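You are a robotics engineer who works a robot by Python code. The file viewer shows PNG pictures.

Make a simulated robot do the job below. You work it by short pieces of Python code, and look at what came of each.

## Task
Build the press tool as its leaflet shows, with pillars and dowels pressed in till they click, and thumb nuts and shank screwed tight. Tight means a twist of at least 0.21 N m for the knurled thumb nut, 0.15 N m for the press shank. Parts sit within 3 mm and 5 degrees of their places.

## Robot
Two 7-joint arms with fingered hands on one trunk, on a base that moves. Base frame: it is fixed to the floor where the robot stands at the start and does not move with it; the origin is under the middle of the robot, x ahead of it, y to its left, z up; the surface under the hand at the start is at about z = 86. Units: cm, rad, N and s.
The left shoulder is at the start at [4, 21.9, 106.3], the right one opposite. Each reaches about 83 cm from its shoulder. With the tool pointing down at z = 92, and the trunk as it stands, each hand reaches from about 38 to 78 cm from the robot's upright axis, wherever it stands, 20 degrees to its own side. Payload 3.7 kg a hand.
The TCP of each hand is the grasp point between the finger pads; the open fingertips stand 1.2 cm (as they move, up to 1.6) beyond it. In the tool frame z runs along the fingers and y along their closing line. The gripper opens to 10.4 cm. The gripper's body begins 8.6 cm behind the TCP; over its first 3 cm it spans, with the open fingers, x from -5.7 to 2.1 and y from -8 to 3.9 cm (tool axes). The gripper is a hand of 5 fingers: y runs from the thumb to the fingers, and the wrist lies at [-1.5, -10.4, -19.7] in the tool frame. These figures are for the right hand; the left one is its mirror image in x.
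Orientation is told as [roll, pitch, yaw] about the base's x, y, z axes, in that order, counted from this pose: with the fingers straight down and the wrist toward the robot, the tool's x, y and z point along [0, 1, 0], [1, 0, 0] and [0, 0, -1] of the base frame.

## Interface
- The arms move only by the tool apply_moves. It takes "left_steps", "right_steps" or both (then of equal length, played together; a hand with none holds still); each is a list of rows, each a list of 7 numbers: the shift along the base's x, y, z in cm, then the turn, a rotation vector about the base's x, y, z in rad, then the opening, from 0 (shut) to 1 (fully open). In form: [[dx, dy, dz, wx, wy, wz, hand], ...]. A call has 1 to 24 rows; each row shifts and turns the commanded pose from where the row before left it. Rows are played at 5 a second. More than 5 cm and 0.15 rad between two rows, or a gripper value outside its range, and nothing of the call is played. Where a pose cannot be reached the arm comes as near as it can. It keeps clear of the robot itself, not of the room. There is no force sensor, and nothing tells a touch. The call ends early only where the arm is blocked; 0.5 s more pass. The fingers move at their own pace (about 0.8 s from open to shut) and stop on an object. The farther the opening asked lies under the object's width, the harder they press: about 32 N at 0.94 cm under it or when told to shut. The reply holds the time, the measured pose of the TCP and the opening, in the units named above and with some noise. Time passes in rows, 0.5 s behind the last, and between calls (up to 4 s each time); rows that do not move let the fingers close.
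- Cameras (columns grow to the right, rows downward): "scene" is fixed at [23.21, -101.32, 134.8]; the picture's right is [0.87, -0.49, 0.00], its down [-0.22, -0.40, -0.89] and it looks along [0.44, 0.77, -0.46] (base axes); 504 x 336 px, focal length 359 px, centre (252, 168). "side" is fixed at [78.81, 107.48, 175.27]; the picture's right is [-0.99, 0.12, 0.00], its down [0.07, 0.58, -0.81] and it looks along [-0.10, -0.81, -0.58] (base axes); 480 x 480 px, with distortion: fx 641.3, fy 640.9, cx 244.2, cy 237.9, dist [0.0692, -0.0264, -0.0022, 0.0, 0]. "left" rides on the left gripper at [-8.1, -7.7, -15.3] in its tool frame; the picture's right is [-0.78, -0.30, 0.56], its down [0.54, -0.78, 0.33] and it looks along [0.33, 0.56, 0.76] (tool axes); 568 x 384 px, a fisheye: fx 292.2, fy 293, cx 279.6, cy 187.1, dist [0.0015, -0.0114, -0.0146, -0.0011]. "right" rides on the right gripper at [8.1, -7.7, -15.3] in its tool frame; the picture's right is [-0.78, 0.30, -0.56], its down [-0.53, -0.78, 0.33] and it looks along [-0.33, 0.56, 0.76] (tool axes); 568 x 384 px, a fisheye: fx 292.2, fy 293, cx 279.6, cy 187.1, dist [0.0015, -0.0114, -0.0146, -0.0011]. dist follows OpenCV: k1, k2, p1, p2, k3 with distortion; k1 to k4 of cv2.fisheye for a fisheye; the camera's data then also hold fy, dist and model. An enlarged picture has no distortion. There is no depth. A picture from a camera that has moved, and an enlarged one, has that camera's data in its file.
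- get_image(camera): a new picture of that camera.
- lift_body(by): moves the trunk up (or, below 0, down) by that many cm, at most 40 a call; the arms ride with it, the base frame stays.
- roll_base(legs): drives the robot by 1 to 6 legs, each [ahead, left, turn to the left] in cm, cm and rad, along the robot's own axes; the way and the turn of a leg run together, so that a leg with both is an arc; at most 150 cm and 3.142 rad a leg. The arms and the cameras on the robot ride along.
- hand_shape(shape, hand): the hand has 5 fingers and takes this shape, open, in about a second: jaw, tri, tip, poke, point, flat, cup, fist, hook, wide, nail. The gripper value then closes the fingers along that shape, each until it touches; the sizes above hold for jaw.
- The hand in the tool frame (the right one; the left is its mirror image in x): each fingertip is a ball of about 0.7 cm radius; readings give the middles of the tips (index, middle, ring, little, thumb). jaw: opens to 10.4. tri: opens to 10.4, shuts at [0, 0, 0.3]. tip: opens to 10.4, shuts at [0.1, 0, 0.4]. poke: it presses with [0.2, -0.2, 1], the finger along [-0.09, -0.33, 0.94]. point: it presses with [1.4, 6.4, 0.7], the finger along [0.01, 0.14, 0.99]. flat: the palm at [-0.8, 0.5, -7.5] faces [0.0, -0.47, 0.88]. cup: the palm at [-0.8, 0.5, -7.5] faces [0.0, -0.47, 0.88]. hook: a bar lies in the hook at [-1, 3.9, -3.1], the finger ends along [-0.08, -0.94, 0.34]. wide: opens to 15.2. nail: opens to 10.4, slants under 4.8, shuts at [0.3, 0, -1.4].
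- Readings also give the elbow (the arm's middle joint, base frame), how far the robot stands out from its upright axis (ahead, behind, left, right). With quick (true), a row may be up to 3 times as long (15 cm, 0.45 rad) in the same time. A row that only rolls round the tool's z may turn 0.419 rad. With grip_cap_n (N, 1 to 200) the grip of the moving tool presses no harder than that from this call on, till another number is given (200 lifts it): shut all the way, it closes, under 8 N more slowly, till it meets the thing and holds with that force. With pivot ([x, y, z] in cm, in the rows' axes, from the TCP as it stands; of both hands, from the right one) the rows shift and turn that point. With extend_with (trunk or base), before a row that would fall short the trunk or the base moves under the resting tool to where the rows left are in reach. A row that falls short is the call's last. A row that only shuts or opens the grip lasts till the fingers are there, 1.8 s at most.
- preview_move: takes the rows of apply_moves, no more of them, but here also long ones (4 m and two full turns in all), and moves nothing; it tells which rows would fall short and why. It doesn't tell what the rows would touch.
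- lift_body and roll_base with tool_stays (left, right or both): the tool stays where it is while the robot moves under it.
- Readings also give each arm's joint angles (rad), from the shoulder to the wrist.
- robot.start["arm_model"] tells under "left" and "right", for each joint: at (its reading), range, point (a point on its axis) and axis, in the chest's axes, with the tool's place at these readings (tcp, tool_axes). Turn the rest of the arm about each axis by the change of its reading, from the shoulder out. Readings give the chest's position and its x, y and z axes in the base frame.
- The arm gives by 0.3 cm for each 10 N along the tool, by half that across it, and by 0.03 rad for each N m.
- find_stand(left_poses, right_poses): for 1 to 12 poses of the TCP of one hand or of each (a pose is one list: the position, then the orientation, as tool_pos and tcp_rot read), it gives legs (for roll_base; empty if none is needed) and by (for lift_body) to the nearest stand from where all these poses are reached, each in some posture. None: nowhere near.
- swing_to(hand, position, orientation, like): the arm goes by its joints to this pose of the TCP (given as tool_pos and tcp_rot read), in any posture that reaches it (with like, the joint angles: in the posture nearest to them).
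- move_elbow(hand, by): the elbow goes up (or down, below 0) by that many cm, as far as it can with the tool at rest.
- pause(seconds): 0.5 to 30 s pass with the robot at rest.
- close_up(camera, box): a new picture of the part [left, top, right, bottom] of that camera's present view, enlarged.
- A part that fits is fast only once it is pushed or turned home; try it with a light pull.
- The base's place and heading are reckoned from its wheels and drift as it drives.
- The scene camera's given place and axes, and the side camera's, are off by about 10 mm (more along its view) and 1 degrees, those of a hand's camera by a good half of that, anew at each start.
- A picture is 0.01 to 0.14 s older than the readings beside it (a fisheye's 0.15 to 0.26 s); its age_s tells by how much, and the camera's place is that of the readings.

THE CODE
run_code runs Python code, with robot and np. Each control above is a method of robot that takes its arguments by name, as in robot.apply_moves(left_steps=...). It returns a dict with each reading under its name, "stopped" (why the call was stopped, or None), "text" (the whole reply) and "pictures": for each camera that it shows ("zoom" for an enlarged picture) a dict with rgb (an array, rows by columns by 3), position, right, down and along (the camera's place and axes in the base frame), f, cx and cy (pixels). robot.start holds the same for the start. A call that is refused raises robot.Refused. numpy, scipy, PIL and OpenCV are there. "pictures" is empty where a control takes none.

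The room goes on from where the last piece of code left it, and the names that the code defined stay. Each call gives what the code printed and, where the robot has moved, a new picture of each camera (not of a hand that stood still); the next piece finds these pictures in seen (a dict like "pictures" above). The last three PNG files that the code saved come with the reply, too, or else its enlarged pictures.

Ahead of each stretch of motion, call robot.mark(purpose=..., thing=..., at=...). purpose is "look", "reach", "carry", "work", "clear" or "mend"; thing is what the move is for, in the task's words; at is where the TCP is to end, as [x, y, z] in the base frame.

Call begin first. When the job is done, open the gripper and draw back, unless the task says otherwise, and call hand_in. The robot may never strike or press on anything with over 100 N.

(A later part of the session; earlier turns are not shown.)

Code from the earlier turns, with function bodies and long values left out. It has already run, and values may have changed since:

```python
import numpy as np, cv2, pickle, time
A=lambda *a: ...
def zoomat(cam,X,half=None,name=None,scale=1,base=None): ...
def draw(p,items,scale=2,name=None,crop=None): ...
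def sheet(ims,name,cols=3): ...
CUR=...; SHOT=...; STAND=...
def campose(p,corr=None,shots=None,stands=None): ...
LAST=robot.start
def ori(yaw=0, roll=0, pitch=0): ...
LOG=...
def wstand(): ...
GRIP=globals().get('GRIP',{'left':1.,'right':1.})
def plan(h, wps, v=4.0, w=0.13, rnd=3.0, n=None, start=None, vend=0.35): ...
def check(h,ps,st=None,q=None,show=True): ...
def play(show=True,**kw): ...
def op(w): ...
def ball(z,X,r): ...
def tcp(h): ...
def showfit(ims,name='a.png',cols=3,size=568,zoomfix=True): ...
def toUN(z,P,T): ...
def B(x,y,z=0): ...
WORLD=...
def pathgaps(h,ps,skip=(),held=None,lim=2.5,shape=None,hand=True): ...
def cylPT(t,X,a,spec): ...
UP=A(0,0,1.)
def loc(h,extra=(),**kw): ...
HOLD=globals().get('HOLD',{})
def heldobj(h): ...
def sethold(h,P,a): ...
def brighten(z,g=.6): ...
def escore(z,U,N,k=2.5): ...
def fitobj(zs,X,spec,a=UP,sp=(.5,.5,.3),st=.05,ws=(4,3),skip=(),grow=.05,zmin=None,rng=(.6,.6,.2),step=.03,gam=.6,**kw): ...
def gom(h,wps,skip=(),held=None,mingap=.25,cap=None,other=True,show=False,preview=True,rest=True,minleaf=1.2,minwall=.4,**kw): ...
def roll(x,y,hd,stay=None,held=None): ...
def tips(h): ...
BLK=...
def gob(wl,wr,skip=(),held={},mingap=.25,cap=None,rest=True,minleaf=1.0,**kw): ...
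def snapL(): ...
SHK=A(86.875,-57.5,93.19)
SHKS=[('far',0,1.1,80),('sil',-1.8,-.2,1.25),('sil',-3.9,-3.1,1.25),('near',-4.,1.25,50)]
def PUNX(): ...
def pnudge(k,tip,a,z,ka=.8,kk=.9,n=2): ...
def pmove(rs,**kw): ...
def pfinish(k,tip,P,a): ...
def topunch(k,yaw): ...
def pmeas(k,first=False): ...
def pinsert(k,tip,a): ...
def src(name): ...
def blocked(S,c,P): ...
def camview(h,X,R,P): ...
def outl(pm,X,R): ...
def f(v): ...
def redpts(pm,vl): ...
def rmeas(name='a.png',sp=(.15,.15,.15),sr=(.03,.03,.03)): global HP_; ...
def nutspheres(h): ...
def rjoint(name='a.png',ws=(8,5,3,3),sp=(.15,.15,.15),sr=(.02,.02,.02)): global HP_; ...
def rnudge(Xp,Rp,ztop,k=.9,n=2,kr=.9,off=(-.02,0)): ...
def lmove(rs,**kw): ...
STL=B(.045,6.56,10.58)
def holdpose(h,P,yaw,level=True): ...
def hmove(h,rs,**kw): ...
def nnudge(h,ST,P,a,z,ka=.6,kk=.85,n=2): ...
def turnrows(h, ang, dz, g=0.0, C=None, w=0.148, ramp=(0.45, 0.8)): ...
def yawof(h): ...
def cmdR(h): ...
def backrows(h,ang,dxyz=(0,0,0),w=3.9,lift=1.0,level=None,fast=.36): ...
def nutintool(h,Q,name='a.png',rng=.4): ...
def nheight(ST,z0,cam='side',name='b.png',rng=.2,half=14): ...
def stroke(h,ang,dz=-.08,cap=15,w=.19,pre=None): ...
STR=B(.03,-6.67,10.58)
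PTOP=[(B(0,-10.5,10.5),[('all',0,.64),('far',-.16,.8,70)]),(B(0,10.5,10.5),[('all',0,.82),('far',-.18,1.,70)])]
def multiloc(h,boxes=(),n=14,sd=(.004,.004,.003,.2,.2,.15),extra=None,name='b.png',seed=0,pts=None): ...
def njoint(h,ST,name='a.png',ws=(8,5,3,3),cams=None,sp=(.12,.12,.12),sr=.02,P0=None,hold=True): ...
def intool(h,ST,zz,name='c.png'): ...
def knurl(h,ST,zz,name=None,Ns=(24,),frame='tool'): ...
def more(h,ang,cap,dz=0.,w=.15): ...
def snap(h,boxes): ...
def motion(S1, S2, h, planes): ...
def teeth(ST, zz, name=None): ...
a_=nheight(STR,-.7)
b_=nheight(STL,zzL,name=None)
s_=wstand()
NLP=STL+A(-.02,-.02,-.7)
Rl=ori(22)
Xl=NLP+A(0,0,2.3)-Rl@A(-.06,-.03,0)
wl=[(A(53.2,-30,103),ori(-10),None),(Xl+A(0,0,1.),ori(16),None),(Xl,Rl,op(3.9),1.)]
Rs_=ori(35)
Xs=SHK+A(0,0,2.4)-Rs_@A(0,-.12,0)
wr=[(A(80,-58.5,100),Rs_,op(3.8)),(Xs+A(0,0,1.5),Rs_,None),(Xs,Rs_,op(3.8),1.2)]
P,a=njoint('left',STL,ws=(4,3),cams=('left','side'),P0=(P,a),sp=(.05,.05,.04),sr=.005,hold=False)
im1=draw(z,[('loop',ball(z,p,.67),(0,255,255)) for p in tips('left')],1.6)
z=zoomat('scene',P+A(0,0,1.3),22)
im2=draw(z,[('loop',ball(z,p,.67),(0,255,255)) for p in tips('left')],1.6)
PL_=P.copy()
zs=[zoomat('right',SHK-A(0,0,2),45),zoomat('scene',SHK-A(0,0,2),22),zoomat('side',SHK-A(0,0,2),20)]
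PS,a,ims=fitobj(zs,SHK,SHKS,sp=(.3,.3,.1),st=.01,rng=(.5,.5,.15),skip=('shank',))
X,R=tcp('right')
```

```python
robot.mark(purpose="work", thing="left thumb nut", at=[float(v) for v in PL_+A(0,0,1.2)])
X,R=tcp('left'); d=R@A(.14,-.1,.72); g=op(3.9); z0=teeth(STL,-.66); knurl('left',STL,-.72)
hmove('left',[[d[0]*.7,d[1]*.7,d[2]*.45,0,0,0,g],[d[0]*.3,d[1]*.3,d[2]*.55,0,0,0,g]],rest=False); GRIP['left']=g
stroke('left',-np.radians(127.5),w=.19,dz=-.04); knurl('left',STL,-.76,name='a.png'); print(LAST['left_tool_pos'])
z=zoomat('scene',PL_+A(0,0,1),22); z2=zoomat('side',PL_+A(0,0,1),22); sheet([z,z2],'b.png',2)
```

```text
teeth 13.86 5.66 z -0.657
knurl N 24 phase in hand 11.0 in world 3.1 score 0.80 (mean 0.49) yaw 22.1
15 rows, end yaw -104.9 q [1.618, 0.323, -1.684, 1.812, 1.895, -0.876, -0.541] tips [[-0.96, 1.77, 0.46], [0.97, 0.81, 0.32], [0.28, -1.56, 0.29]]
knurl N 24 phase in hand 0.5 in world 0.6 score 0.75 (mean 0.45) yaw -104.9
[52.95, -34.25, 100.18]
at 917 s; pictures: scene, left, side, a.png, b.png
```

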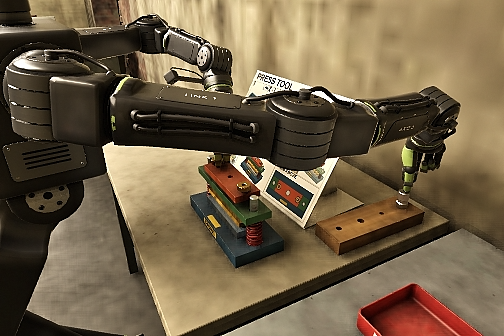

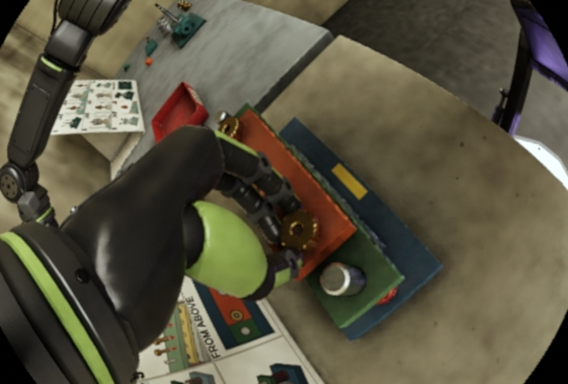

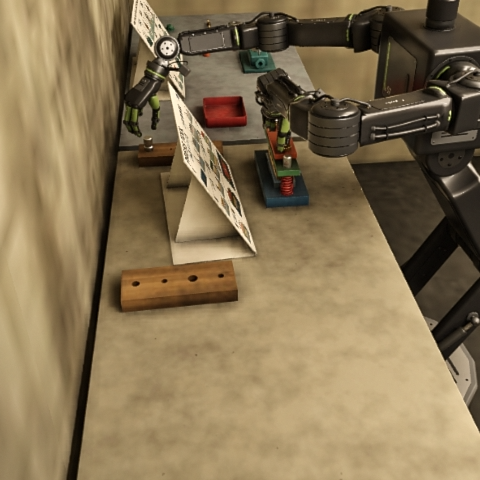

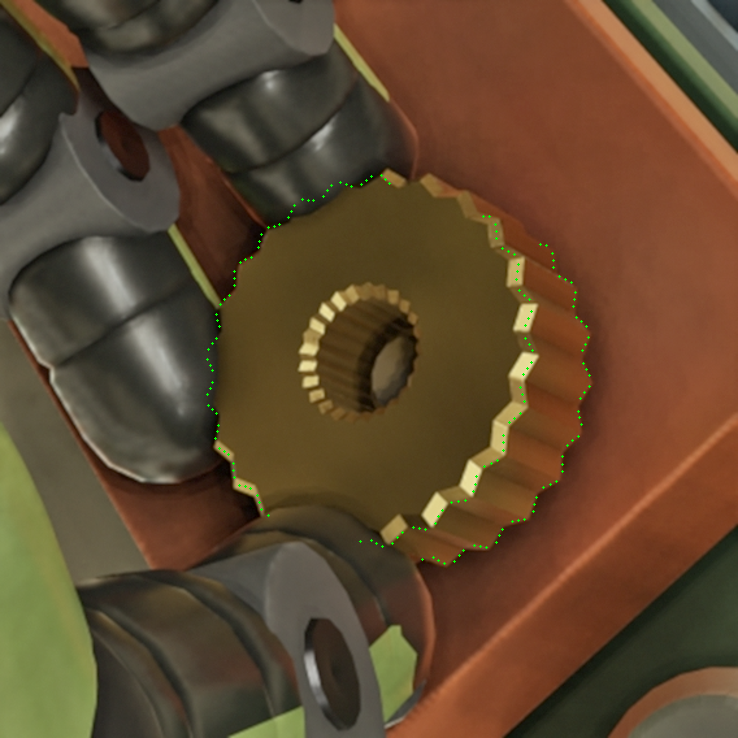

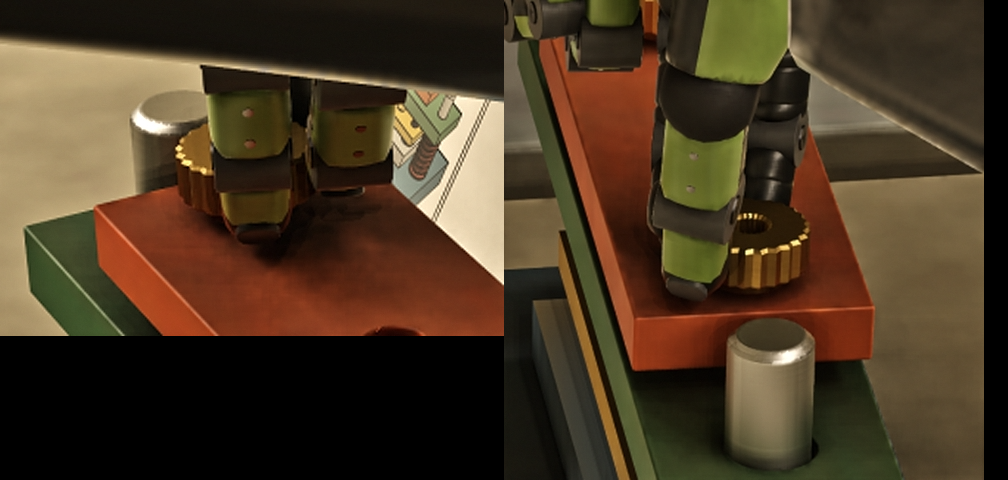

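```python
g=op(3.9); hmove('left',[[0,0,0,0,0,0,op(3.1)],[0,0,.5,0,0,.03,op(3.2)],[0,0,.5,0,0,.1,op(3.6)]]+[[0,0,0,0,0,a_,g] for a_ in(.25,.33,.33,.33,.25,.12)])
print(yawof('left'),LAST['left_tool_pos'],LAST['left_fingertips'])
teeth(STL,-.7); b_=nheight(STL,-.7); a_=nheight(STR,-.72,name=None); print('R-L',a_-b_); knurl('left',STL,-.76,name='a.png')
```

```text
-5.348555941277356 [52.32, -33.94, 101.16] [[-0.92, 2.68, 0.39], [0.97, 2.77, 0.37], [2.48, -0.73, -5.68], [3.73, -0.83, -6.24], [0.01, -2.87, 0.32]]
teeth 12.50 4.07 z -0.657
nut z -0.672 side -0.050 tilt [-0.002 -0.005] good 104
Traceback (most recent call last):
  File "code370", line 3, in <module>
    teeth(STL,-.7); b_=nheight(STL,-.7); a_=nheight(STR,-.72,name=None); print('R-L',a_-b_); knurl('left',STL,-.76,name='a.png')
                                            ~~~~~~~^^^^^^^^^^^^^^^^^^^^
  File "code338", line 3, in nheight
    Q,a,ims=fitobj([z],ST+A(0,0,z0),NSP,sp=(.08,.03,.3),st=.01,rng=(.12,.03,rng),skip=tuple(BOXES),verbose=False)
            ~~~~~~^^^^^^^^^^^^^^^^^^^^^^^^^^^^^^^^^^^^^^^^^^^^^^^^^^^^^^^^^^^^^^^^^^^^^^^^^^^^^^^^^^^^^^^^^^^^^^^
AttributeError: 'int' object has no attribute 'argmax'
at 921 s; pictures: scene, left, side, b.png
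```

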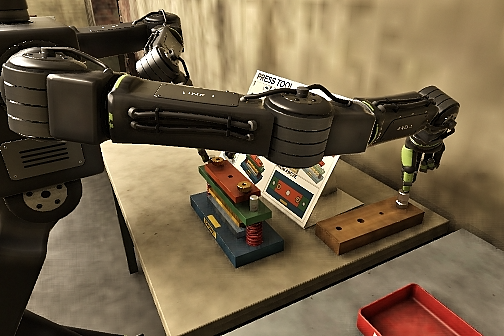

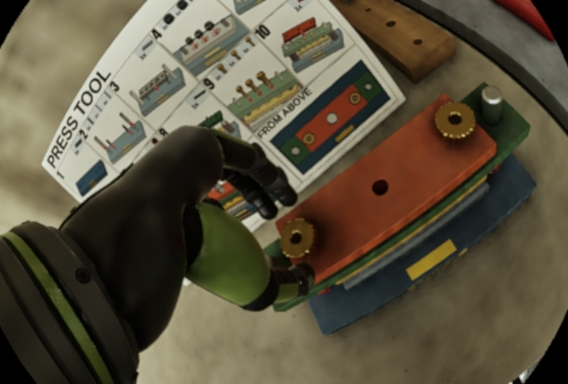

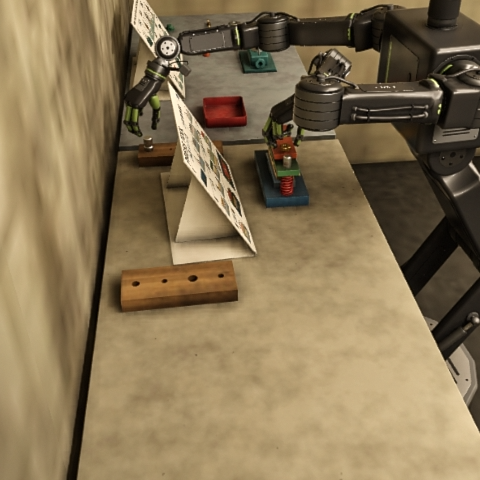

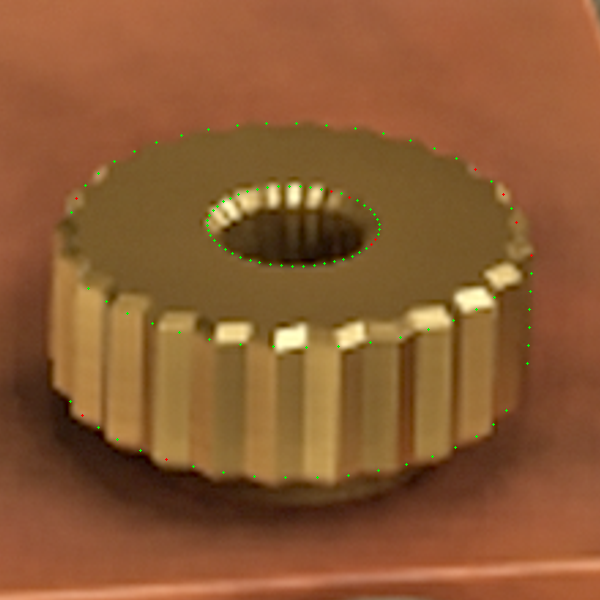

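```python
multiloc('left',name=None); P,a=njoint('left',STL,name=None,cams=('left','side'),P0=(PL_,UP),sp=(.06,.06,.04),sr=.005,hold=False); P,a=njoint('left',STL,ws=(4,3),cams=('left','side'),P0=(P,a),sp=(.05,.05,.04),sr=.005,hold=False); X,R=tcp('left'); print((P-X)@R,X-P,R[:,2])
Q2=nutintool('left',P,name='c.png',rng=.5); knurl('left',STL,-.73)
def tipcheck(h,P,name='b.png'):
    ims=[]
    for c in('side','scene'):
        z=zoomat(c,P+A(0,0,1.3),22); ims.append(draw(z,[('loop',ball(z,p,.67),(0,255,255)) for p in tips(h)],1.6))
    sheet(ims,name,2)
tipcheck('left',P)
```

```text
multiloc left [ 0.003 -0.006 -0.     0.232  0.037  0.136] good 252/427 [ 51.987 -33.966 101.095]
joint d [-0.01   0.104  0.031  0.004  0.001 -0.   ] {'left': [0.0004, -0.0078, 0.0005, 0.2595, 0.0798, 0.1166], 'side': [-0.0001, -0.0002]} ['left 128/175', 'left 127/184', 'side 345/381', 'side 472/488']
nut off [-0.055  0.055 -0.688] tilt [ 0.001 -0.004] tips [2.045 2.039 2.071]
joint d [-0.002  0.012  0.006  0.003  0.003 -0.   ] {'left': [-0.0007, -0.0066, 0.0001, 0.2681, 0.0905, 0.1157], 'side': [-0.0, -0.0002]} ['left 121/177', 'left 135/186', 'side 330/377', 'side 469/486']
nut off [-0.057  0.067 -0.682] tilt [ 0.004 -0.007] tips [2.047 2.036 2.058]
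[-0.065 -0.045  2.402] [0.046 0.086 2.401] [ 0.002 -0.011 -1.   ]
fit [ 51.983 -34.005  98.679   0.004  -0.002] ['left 73/112']
in tool [-0.07  -0.039  2.397] world shift wanted [-0.041 -0.092]
knurl N 24 phase in hand 6.0 in world 0.5 score 0.73 (mean 0.46) yaw -5.5
at 921 s; pictures: a.png, c.png, b.png
```

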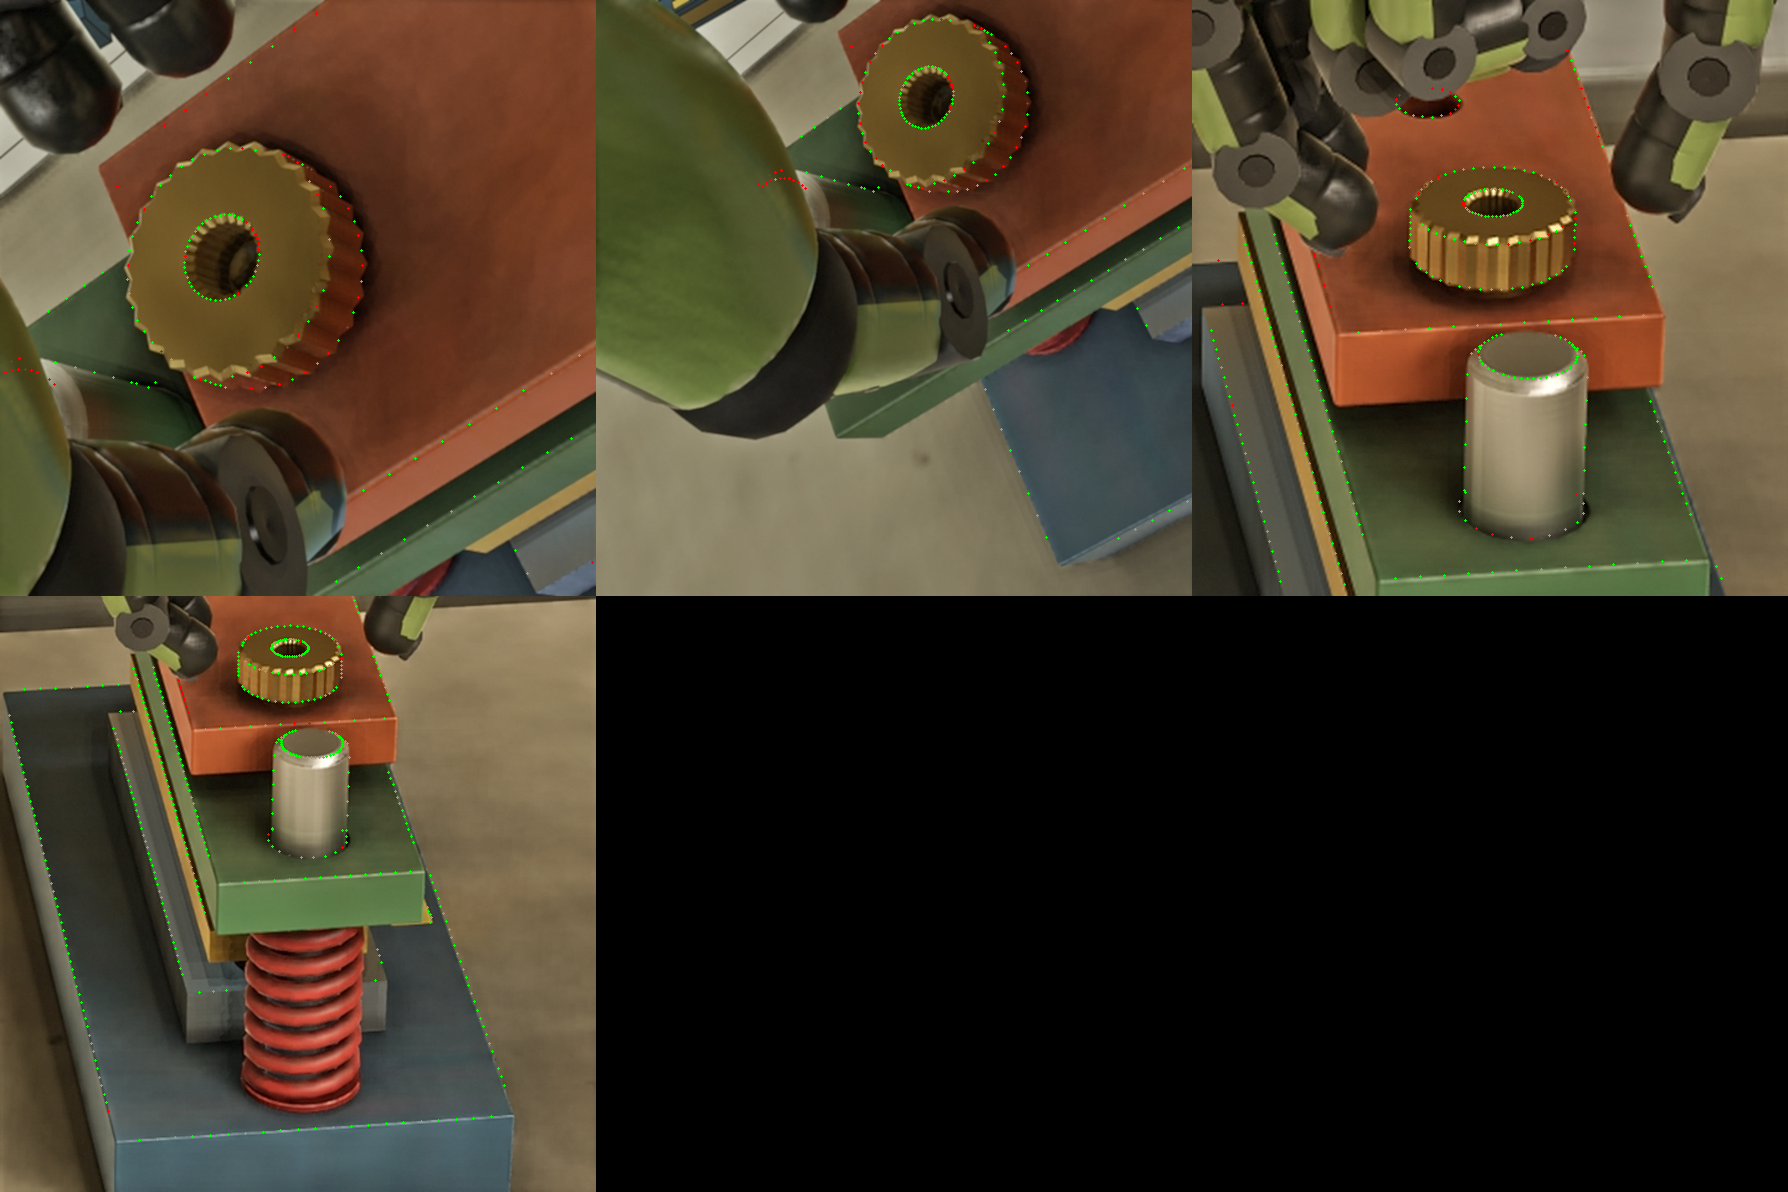

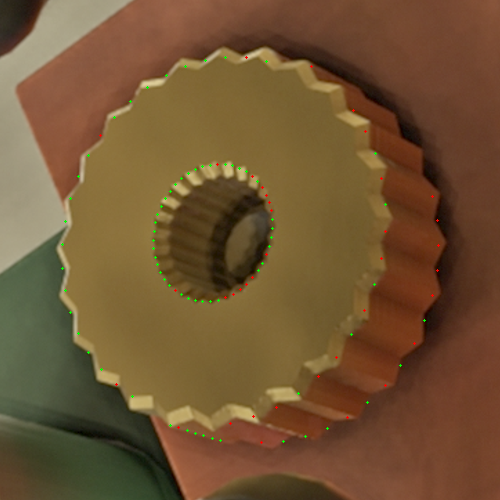

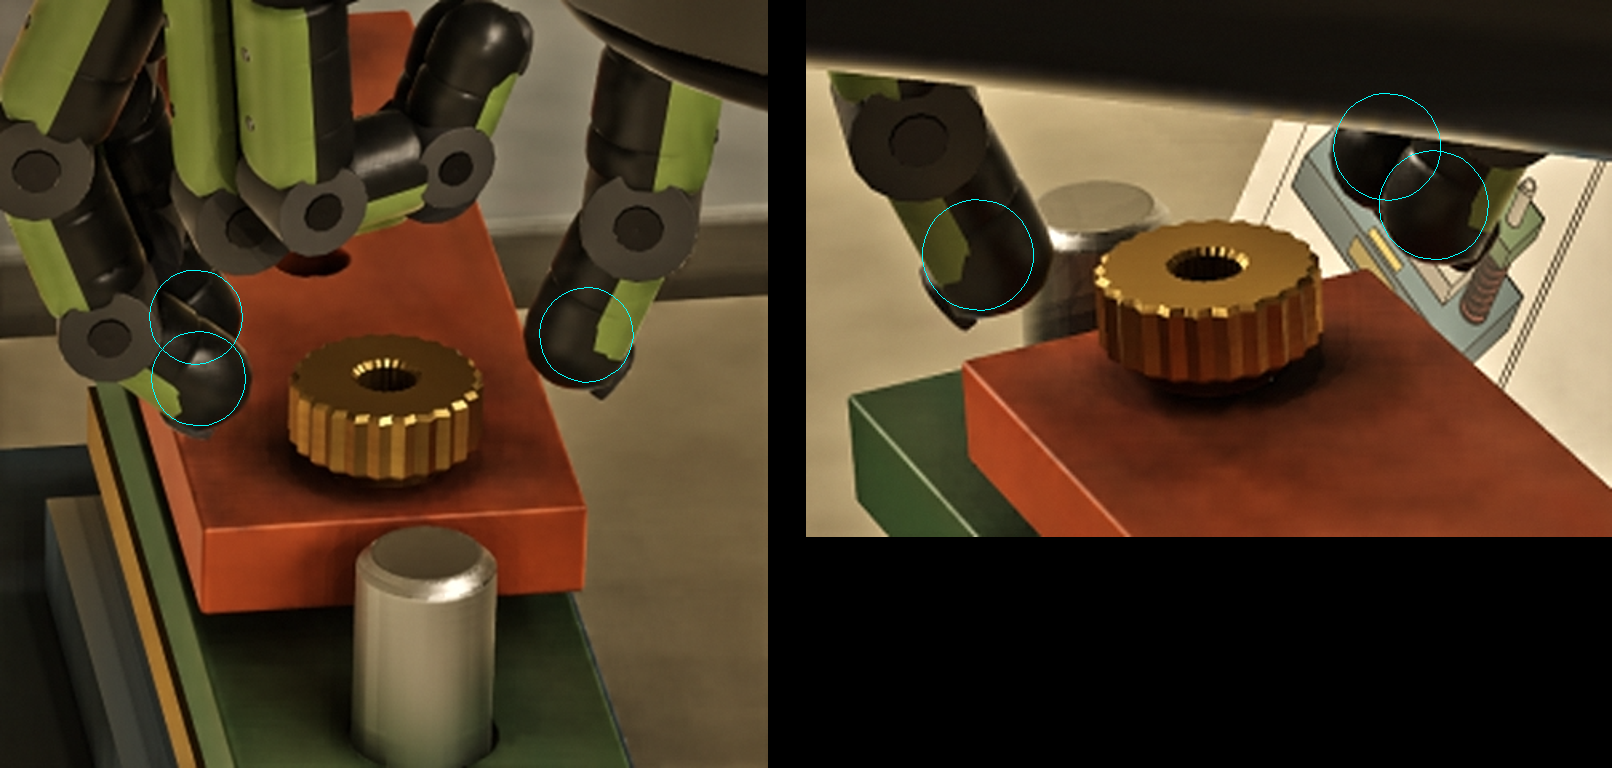

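```python
X,R=tcp('left'); d=R@A(-.08,0,1.12); g=op(3.9); z1=teeth(STL,-.67)
hmove('left',[[d[0],d[1],d[2]*.45,0,0,0,g],[0,0,d[2]*.4,0,0,0,g],[0,0,d[2]*.15,0,0,0,g],[0,0,0,0,0,0,0]],grip_cap_n=25,rest=False)
ft=LAST['left_fingertips']; print([ft[i] for i in(0,1,4)],LAST['left_tool_pos'],LAST['left_tcp_rot'])
if ft[4][1]<-1.5 and ft[4][2]>.1:
    hmove('left',[[0,0,0,0,0,-.1,0],[0,0,0,0,0,-.148,0],[0,0,0,0,0,-.148,0],[0,0,0,0,0,-.06,0]],grip_cap_n=25)
    for l in LOG[-2:]: print(l['t'],l['left_tool_pos'],l['left_tcp_rot'],[l['left_fingertips'][i] for i in(0,1,4)])
    z3=teeth(STL,-.67); knurl('left',STL,-.72,name='a.png'); sheet([z1,z3],'b.png',2)
```

```text
teeth 12.04 3.69 z -0.690
[[-0.93, 1.81, 0.41], [0.9, 1.76, 0.38], [0.06, -1.98, 0.28]] [52.3, -34.04, 99.98] [-0.011, 0.002, -0.106]
923.8 [52.33, -33.85, 99.83] [-0.01, 0.002, -0.555] [[-0.79, 1.61, 0.41], [0.94, 1.22, 0.22], [-0.79, -1.71, 0.36]]
924.3 [52.32, -33.88, 99.9] [-0.007, 0.001, -0.554] [[-0.79, 1.61, 0.41], [1.04, 1.36, 0.35], [-0.58, -1.74, 0.36]]
teeth 10.45 2.04 z -0.688
knurl N 24 phase in hand 0.5 in world 14.2 score 0.59 (mean 0.39) yaw -31.3
at 924 s; pictures: scene, left, side, a.png, b.png
```

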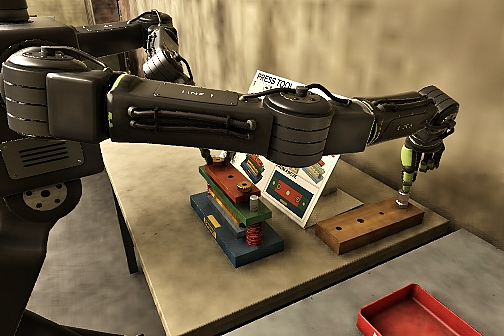

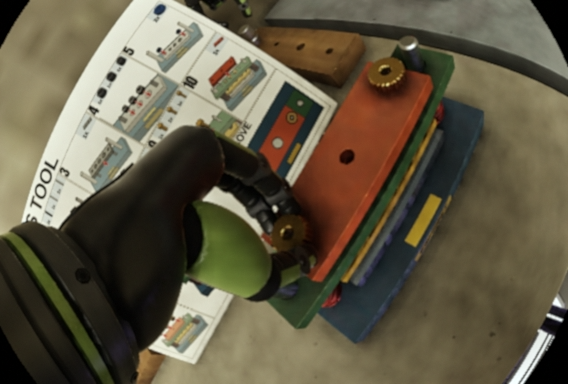

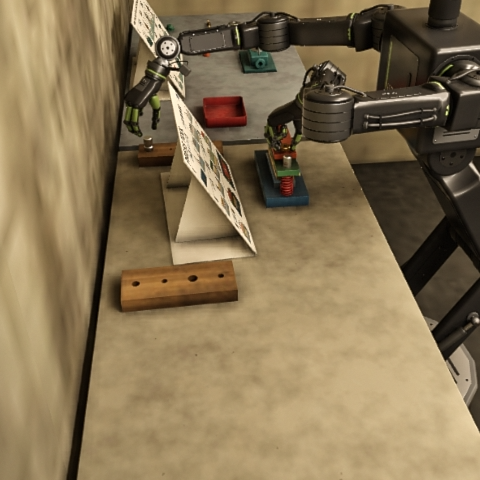

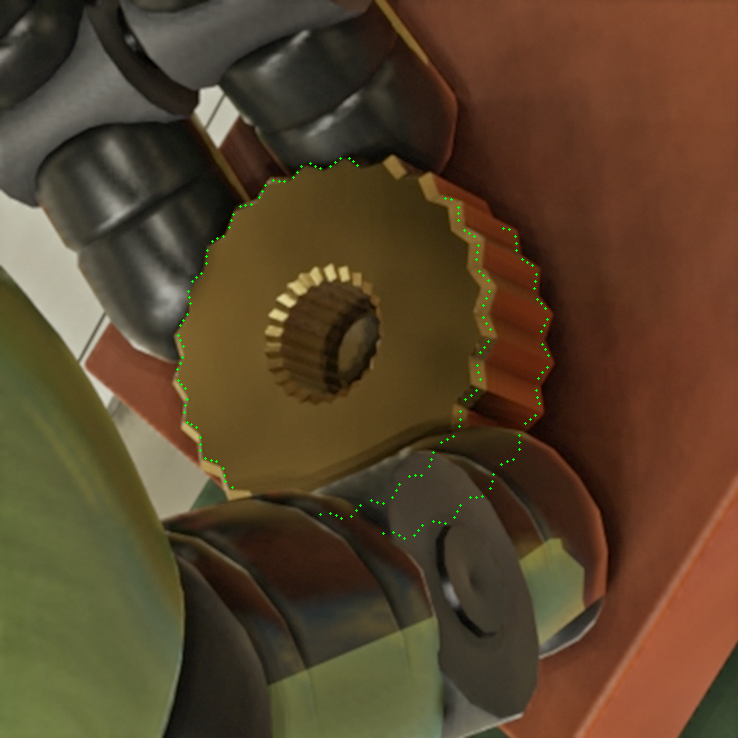

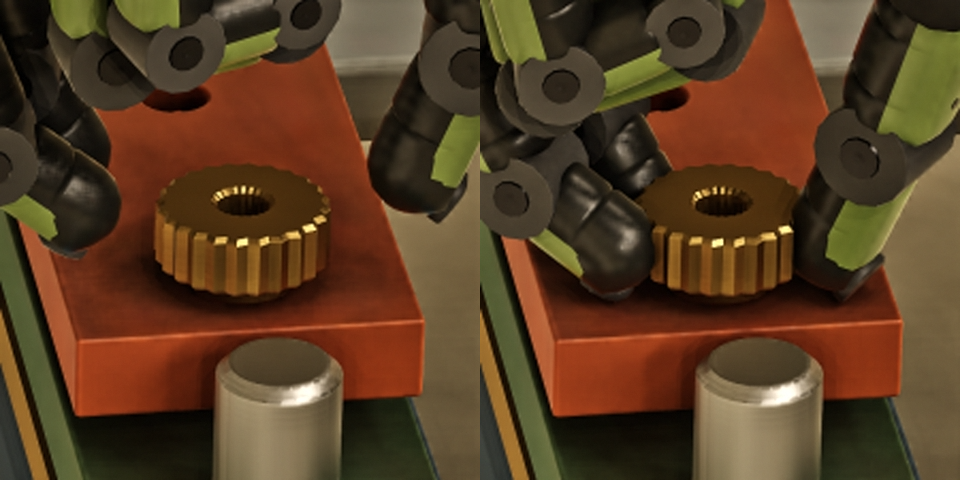

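```python
g=op(3.9)
hmove('left',[[0,0,0,0,0,0,g],[0,0,0,0,0,.12,g],[0,0,0,0,0,.148,g],[0,0,0,0,0,.12,g],[0,0,0,0,0,.068,g]]); z1=teeth(STL,-.67); Q2=nutintool('left',P,name='c.png',rng=.5)
hmove('left',[[0,0,0,0,0,0,0]],grip_cap_n=28,rest=False)
ft=LAST['left_fingertips']; print([ft[i] for i in(0,1,4)],LAST['left_tool_pos'],LAST['left_tcp_rot'])
if ft[4][1]<-1.5 and ft[4][2]>.1:
    hmove('left',[[0,0,0,0,0,-.1,0],[0,0,0,0,0,-.148,0],[0,0,0,0,0,-.148,0],[0,0,0,0,0,-.04,0]],grip_cap_n=28,rest=False)
    for l in LOG[-1:]: print(l['t'],l['left_tool_pos'],l['left_tcp_rot'],[l['left_fingertips'][i] for i in(0,1,4)])
    z3=teeth(STL,-.67); knurl('left',STL,-.72,name='a.png'); sheet([z1,z3],'b.png',2)
```

```text
teeth 11.11 2.67 z -0.692
fit [ 51.892 -34.049  98.672  -0.      0.003] ['left 59/114']
in tool [-0.033 -0.135  1.219] world shift wanted [-0.132 -0.032]
[[-0.9, 1.67, 0.35], [0.95, 1.62, 0.44], [-0.03, -2.28, 0.36]] [52.32, -34.09, 99.92] [-0.009, 0.007, -0.102]
929.8 [52.38, -33.94, 99.79] [-0.002, 0.004, -0.541] [[-0.87, 1.64, 0.4], [0.92, 1.24, 0.31], [-0.54, -1.85, 0.23]]
teeth 10.55 2.28 z -0.684
knurl N 24 phase in hand 14.5 in world 13.9 score 0.60 (mean 0.39) yaw -30.6
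at 930 s; pictures: scene, side, c.png, a.png, b.png
```

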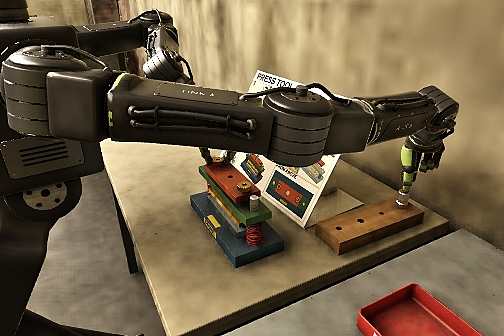

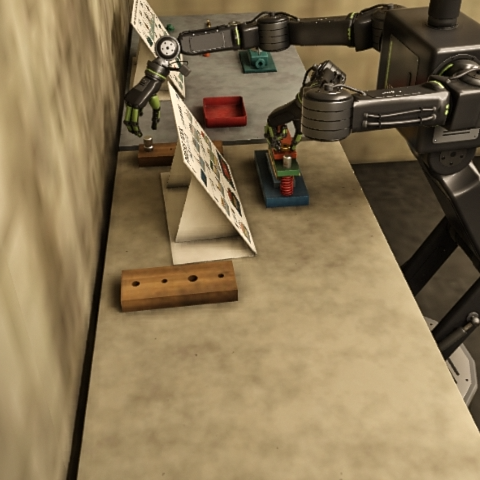

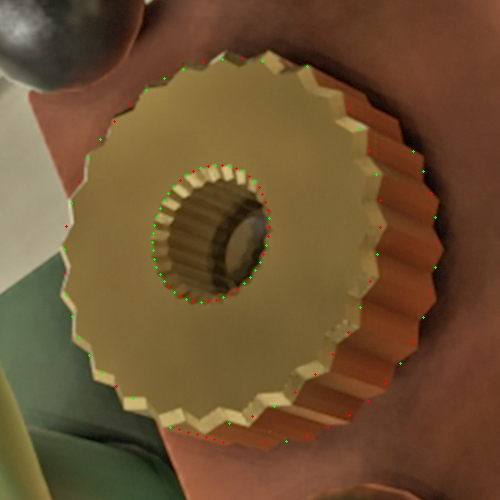

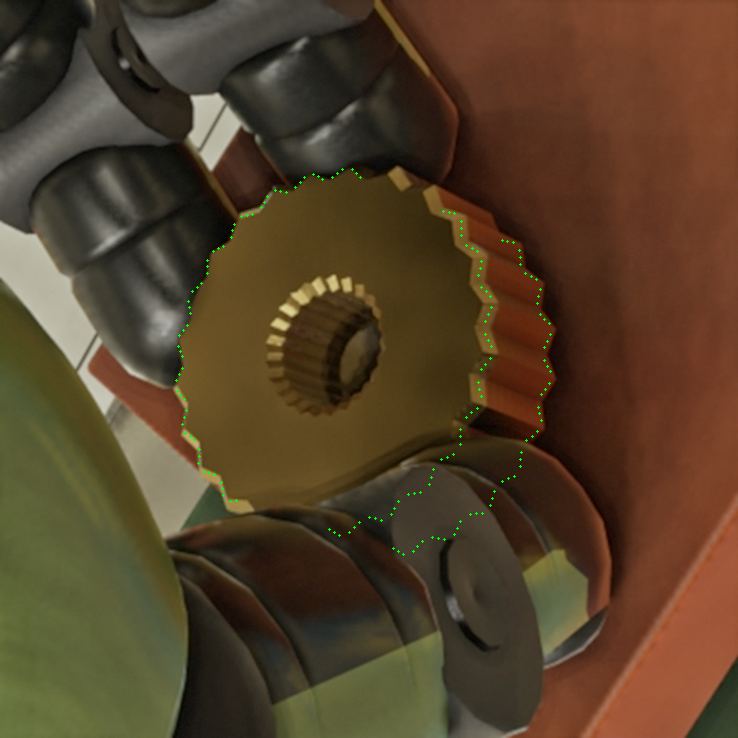

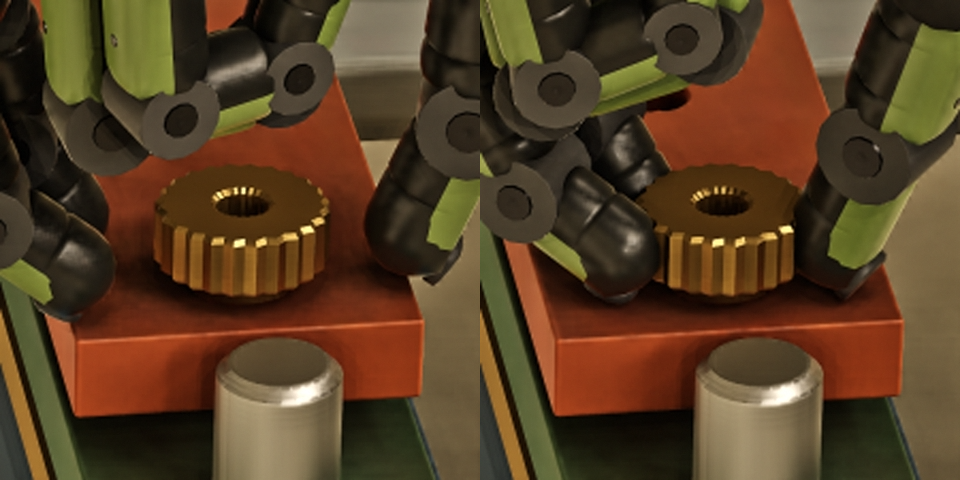

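```python
robot.mark(purpose="clear", thing="left thumb nut", at=[55.,-16.,103.])
hmove('left',[[0,0,0,0,0,0,op(3.9)]],rest=False); teeth(STL,-.67)
X,R=tcp('left'); wl=[(X+A(0,0,2.6),None,None,1.3),(A(53.5,-25,103.5),ori(-48),None),(A(55,-16,103),ori(-58),None)]
pl=plan('left',wl,rnd=2); check('left',pl); pathgaps('left',pl)
loc('right',base=False,extra=[BLK],name=None)
zs=[zoomat('right',SHK-A(0,0,2),45),zoomat('scene',SHK-A(0,0,2),22),zoomat('side',SHK-A(0,0,2),20)]
SHKS2=[('far',-.15,1.25,75),('near',0,1.1,70),('sil',-1.8,-.2,1.25),('sil',-3.9,-3.1,1.25),('near',-4.0,1.25,50)]
PS,a,ims=fitobj(zs,PS,SHKS,sp=(.3,.3,.1),st=.01,rng=(.5,.5,.15),skip=('shank',)); X,R=tcp('right'); print(PS,(PS-X)@R)
Rg=ori(35); Xg=PS+A(0,0,-.68)-Rg@A(.02,-.12,0); pr=plan('right',[(Xg,Rg,op(3.5),1.)],rnd=0); pathgaps('right',pr,lim=1.5)
robot.mark(purpose="reach", thing="press shank", at=[float(v) for v in Xg])
sh=SHOT[CUR['right']].copy(); n=len(pl); pr=pr+[pr[-1]]*(n-len(pr)); play(left=pl,right=pr,show=False,rest=False); play(right=[[0,0,0,0,0,0,0]],grip_cap_n=12,show=False); SHOT[CUR['right']]=sh
print(LAST['right_grip_width'],LAST['right_fingertips'],tcp('left')[0]); loc('right',base=False,extra=[BLK],name=None)
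zs=[zoomat('right',SHK-A(0,0,2),48),zoomat('scene',SHK-A(0,0,2),22),zoomat('side',SHK-A(0,0,2),20)]
PS2,a,ims=fitobj(zs,PS,SHKS,sp=(.2,.2,.06),st=.03,rng=(.3,.3,.1),skip=('shank',)); showfit(ims,size=600); print(PS2-PS,a); sethold('right',PS2,a); print(tips('right')-PS2)
```

```text
teeth 10.48 2.04 z -0.699
left 9 rows {'leaf': (12.42, 9), 'wall': (37.76, 9), 'chest': (8.99, 0), 'armz': (114.57, 0), '-err': (-0.02, 5), 'jm': (0.26, 6)} q [ 1.749  0.938 -1.766  2.203  1.484 -0.837  0.236] elb [ 37.99   19.934 125.555]
gaps left {'red': (0.18, 0), 'nutL': (0.55, 0.3), 'studL': (1.5, 0), 'pS': (1.83, 0), 'PL': (1.9, 0), 'green': (2.41, 0)}
located right d [ 0.104 -0.07   0.13 ] [-0.001 -0.003  0.   ] good 90/96 tcp [ 87.044 -57.505  95.578]
fit [ 86.89  -57.482  93.219  -0.004  -0.002] ['right 66/81', 'scene 59/70', 'side 66/81']
[ 86.89  -57.482  93.219] [ 0.113 -0.121  2.359]
gaps right {'shank': (0.36, 4)}
1.58 [[0.89, 1.27, 0.43], [-0.89, 1.21, 0.4], [-2.51, -0.66, -6.02], [-3.59, -0.7, -6.61], [0.0, -2.01, 0.33]] [ 54.757 -16.149 102.93 ]
located right d [ 0.242 -0.004  0.124] [ 0.    -0.004  0.003] good 83/89 tcp [ 87.009 -57.289  92.533]
fit [ 86.802 -57.564  93.208  -0.005  -0.005] ['right 31/59', 'scene 62/65', 'side 63/65']
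[-0.088 -0.082 -0.011] [-0.005 -0.005  1.   ]
held {'p': array([-0.108, -0.324, -0.676]), 'a': array([-0.004, -0.002, -1.   ])}
[[ 0.736  1.734 -1.102]
 [ 1.711  0.244 -1.066]
 [-1.435 -0.881 -1.014]]
at 936 s; pictures: scene, right, left, side, a.png
```

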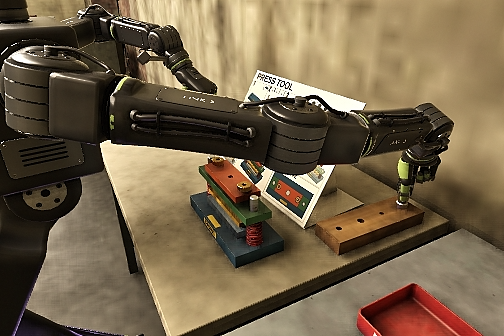

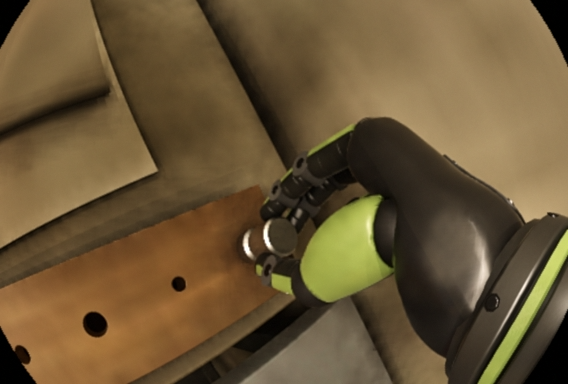

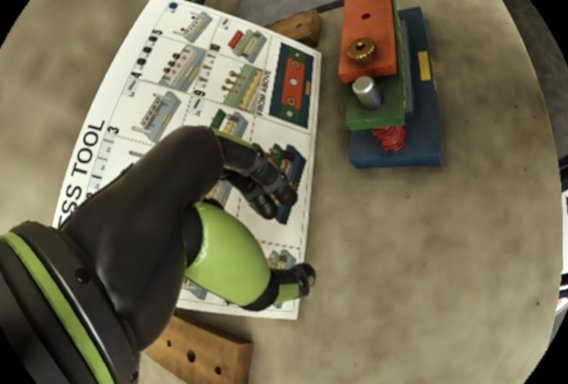

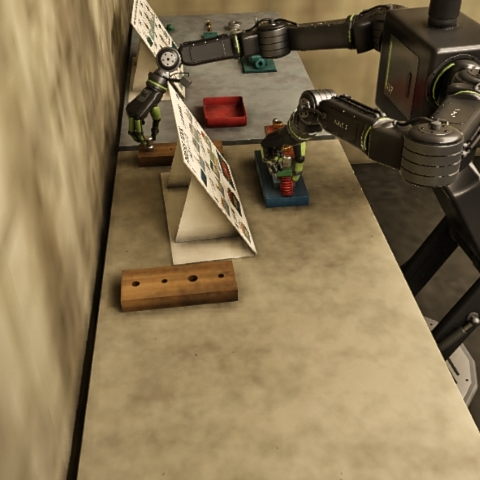

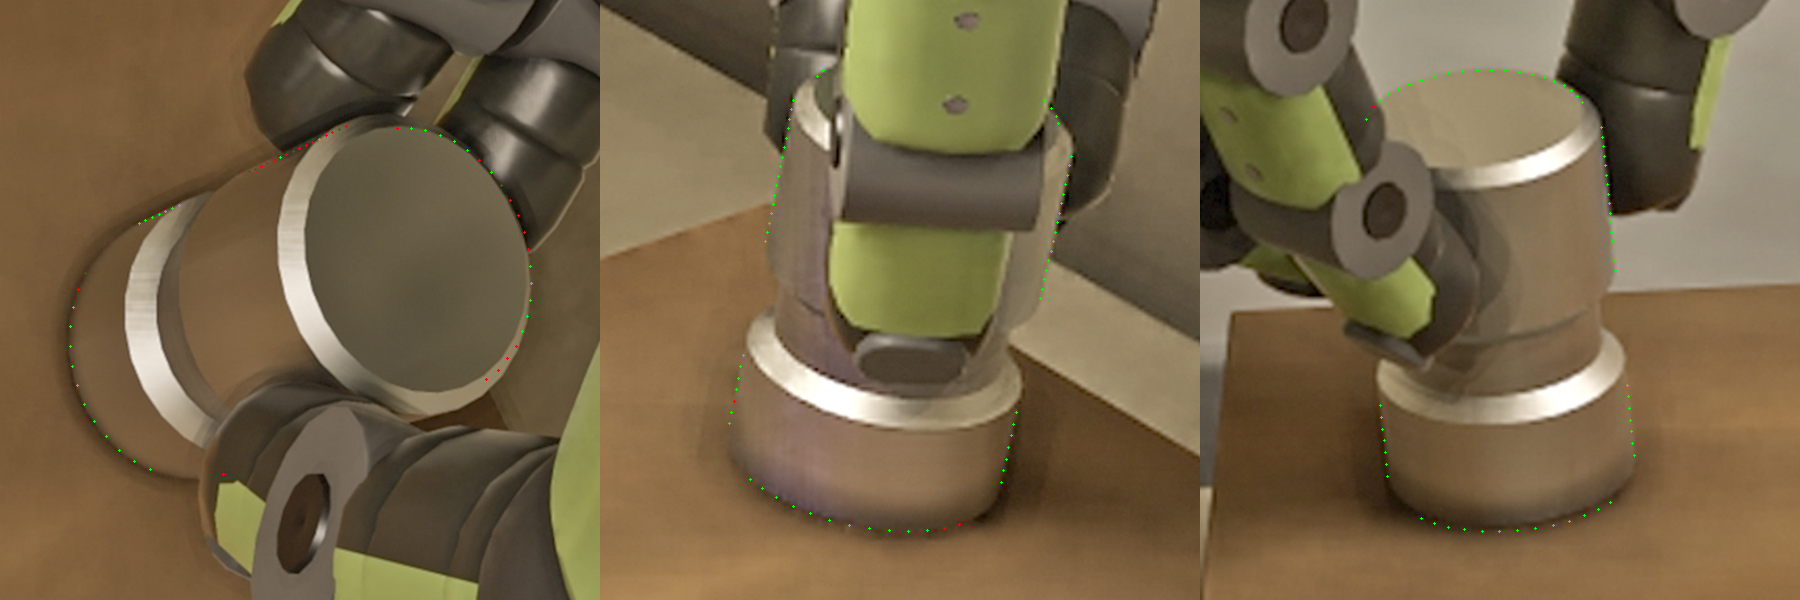

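```python
robot.mark(purpose="carry", thing="press shank", at=[float(v) for v in B(0,0,13.6)])
hmove('right',[[.04,.04,.3,0,0,0,0],[.02,.02,.5,0,0,0,0],[0,0,.8,0,0,0,0],[0,0,1.,0,0,0,0],[0,0,.8,0,0,0,0]])
P,a=heldobj('right'); loc('right',base=False,extra=[BLK],name=None,boxes=[(P,np.eye(3),(1.3,1.3,5))]); P,a=heldobj('right')
zs=[zoomat('right',P-A(0,0,2.5),50),zoomat('scene',P-A(0,0,3),22),zoomat('side',P-A(0,0,3),20)]
P2,a,ims=fitobj(zs,P,SHKS,sp=(.2,.2,.2),st=.03,rng=(.3,.3,.3),skip=('shank',)); showfit(ims,size=620); print(P2-P,a); sethold('right',P2,a); print(tips('right')-P2); PS3=P2
```

```text
located right d [ 0.184 -0.045  0.078] [ 0.    -0.006  0.005] good 101/101 tcp [ 86.947 -57.495  95.874]
fit [ 86.714 -57.764  96.528  -0.012   0.018] ['right 49/59', 'scene 57/64', 'side 64/65']
[-0.028  0.007 -0.021] [-0.012  0.018  1.   ]
held {'p': array([-0.087, -0.343, -0.655]), 'a': array([ 0.019,  0.005, -1.   ])}
[[ 0.762  1.728 -1.08 ]
 [ 1.739  0.251 -1.037]
 [-1.424 -0.97  -0.921]]
at 938 s; pictures: scene, right, side, a.png
```

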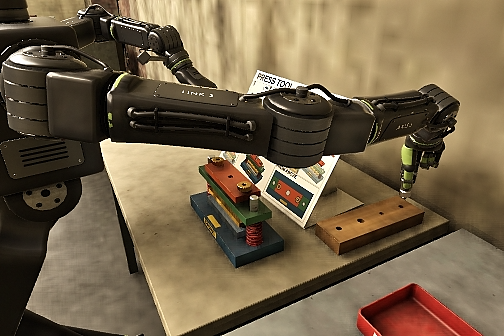

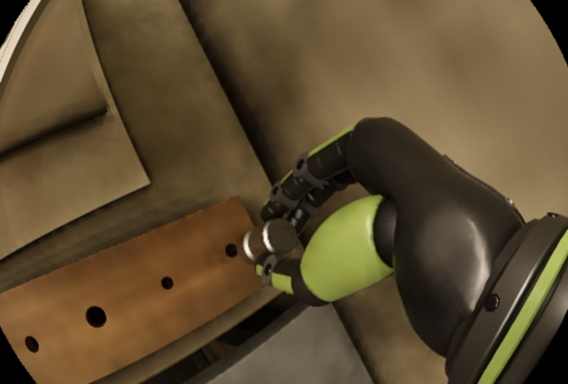

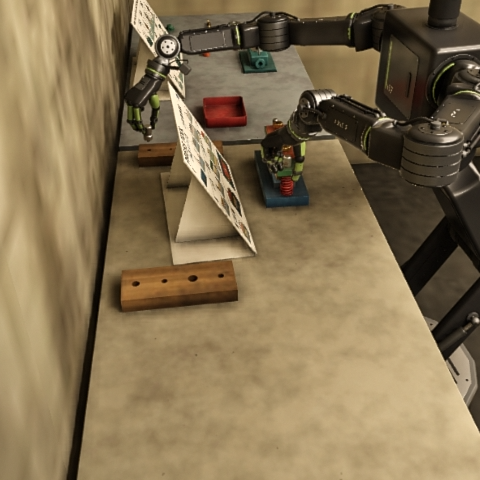

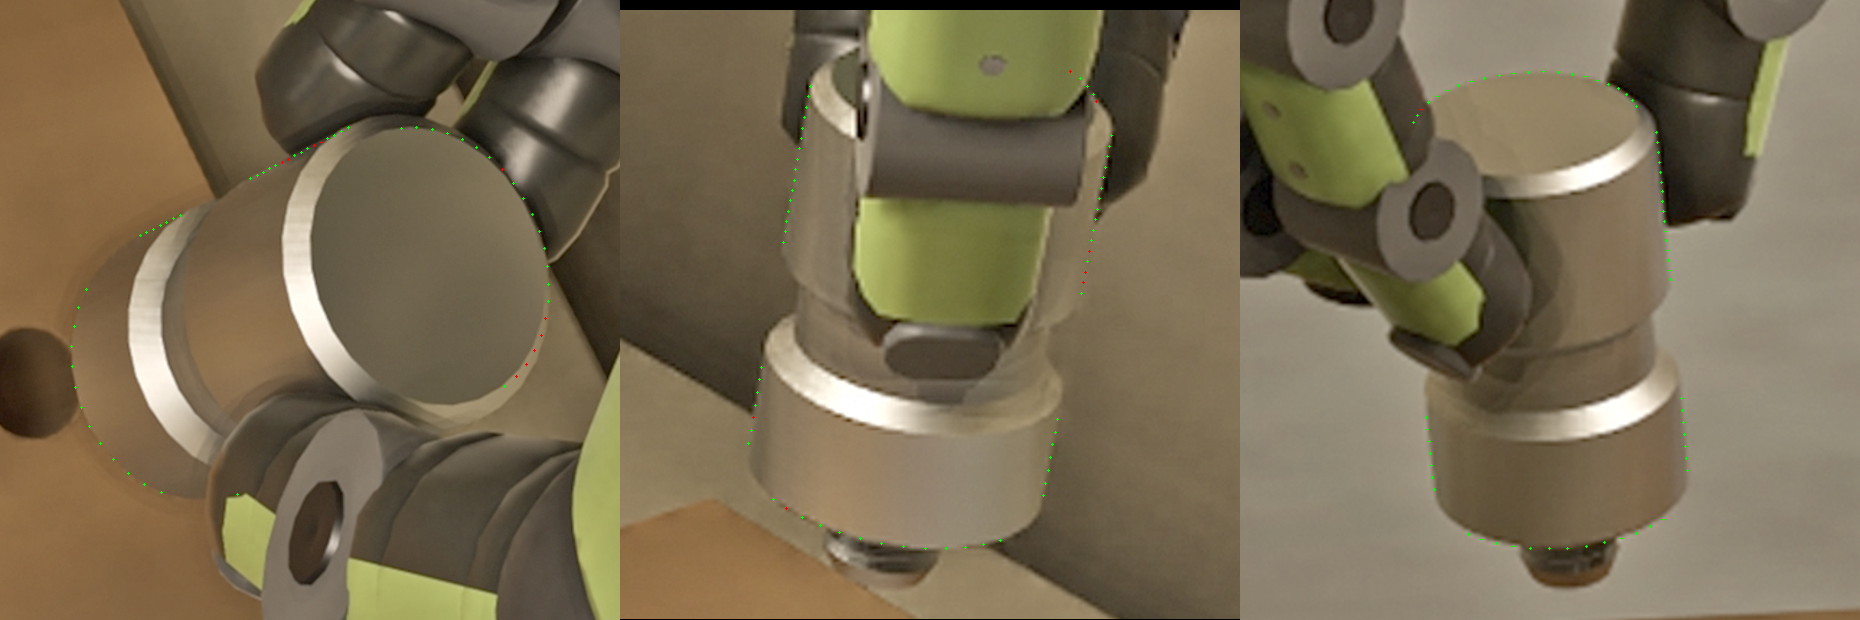

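```python
best_=[]
z=brighten(zoomat('side',PS3-A(0,0,4.5),10),.7); z2=brighten(zoomat('scene',PS3-A(0,0,4.5),10),.7)
for L in np.arange(.6,1.2,.025):
    s=0
    for zz_ in(z,z2):
        Pp,Tt=cylPT(campose(zz_)[1],PS3,a,[('near',-4-L,.38,50)]); U,N=toUN(zz_,Pp,Tt); s+=escore(zz_,U[:,None],N[:,None]).mean()
    best_.append((round(float(s),2),round(float(L),3)))
print(sorted(best_)[::-1][:4]); sheet([z,z2],'b.png',2); SL=sorted(best_)[-1][1]
def shspheres(h='right'):
    p,a=HOLD[h]['p'],HOLD[h]['a']; return np.array([[*(p+z*a),r] for z,r in((-1.2,1.3),(-2.2,1.3),(-3.1,1.45),(-4.45,.55))])
WORLD.pop('shank',None)
s_=wstand(); roll(s_[0]-8.8*np.cos(s_[3]),s_[1]-8.8*np.sin(s_[3]),np.degrees(s_[3]),held={'right':shspheres()})
multiloc('left',sd=(.004,.004,.004,.3,.3,.15),name='a.png'); loc('right',base=False,extra=[BLK],name='c.png',boxes=[(heldobj('right')[0],np.eye(3),(1.3,1.3,5))])
```

```text
[(1.42, 0.95), (1.23, 0.775), (1.16, 0.925), (1.15, 0.8)]
leg [-8.8 -0.   0. ]
left ends [ 45.984 -16.734 102.928] {'jm': 2.98, 'err': 5.0, 'PL': 9.79, 'green': 9.95, 'sprL': 11.47}
right ends [ 78.166 -58.063  95.874] {'blockB': 2.33, 'leaf': 4.39, 'aleaf': 4.41, 'err': 5.0, 'wall': 5.21}
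t 939.4 stopped None chest [8.72, -28.1, 122.38]
  left [46.56, -16.44, 103.04] [-0.001, 0.006, -1.015] w 4.06 q [1.73, 0.944, -1.737, 2.21, 1.48, -0.86, 0.243] elb [29.73, 19.56, 125.5]
  right [78.23, -58.28, 96.11] [-0.001, 0.001, 0.603] w 1.47 q [1.389, 0.637, -1.377, 0.66, 1.792, -0.965, -0.663] elb [40.97, -65.67, 118.08]
stand [  8.307 -28.504 122.46    0.065] 3.732366561702923
multiloc left [-0.001  0.003 -0.005  0.592  0.108 -0.13 ] good 399/502 [ 46.624 -16.557 102.82 ]
located right d [ 0.347  0.058 -0.081] [ 0.001 -0.005  0.002] good 103/120 tcp [ 78.292 -57.998  95.711]
at 940 s; pictures: scene, right, left, side, b.png, a.png, c.png
```

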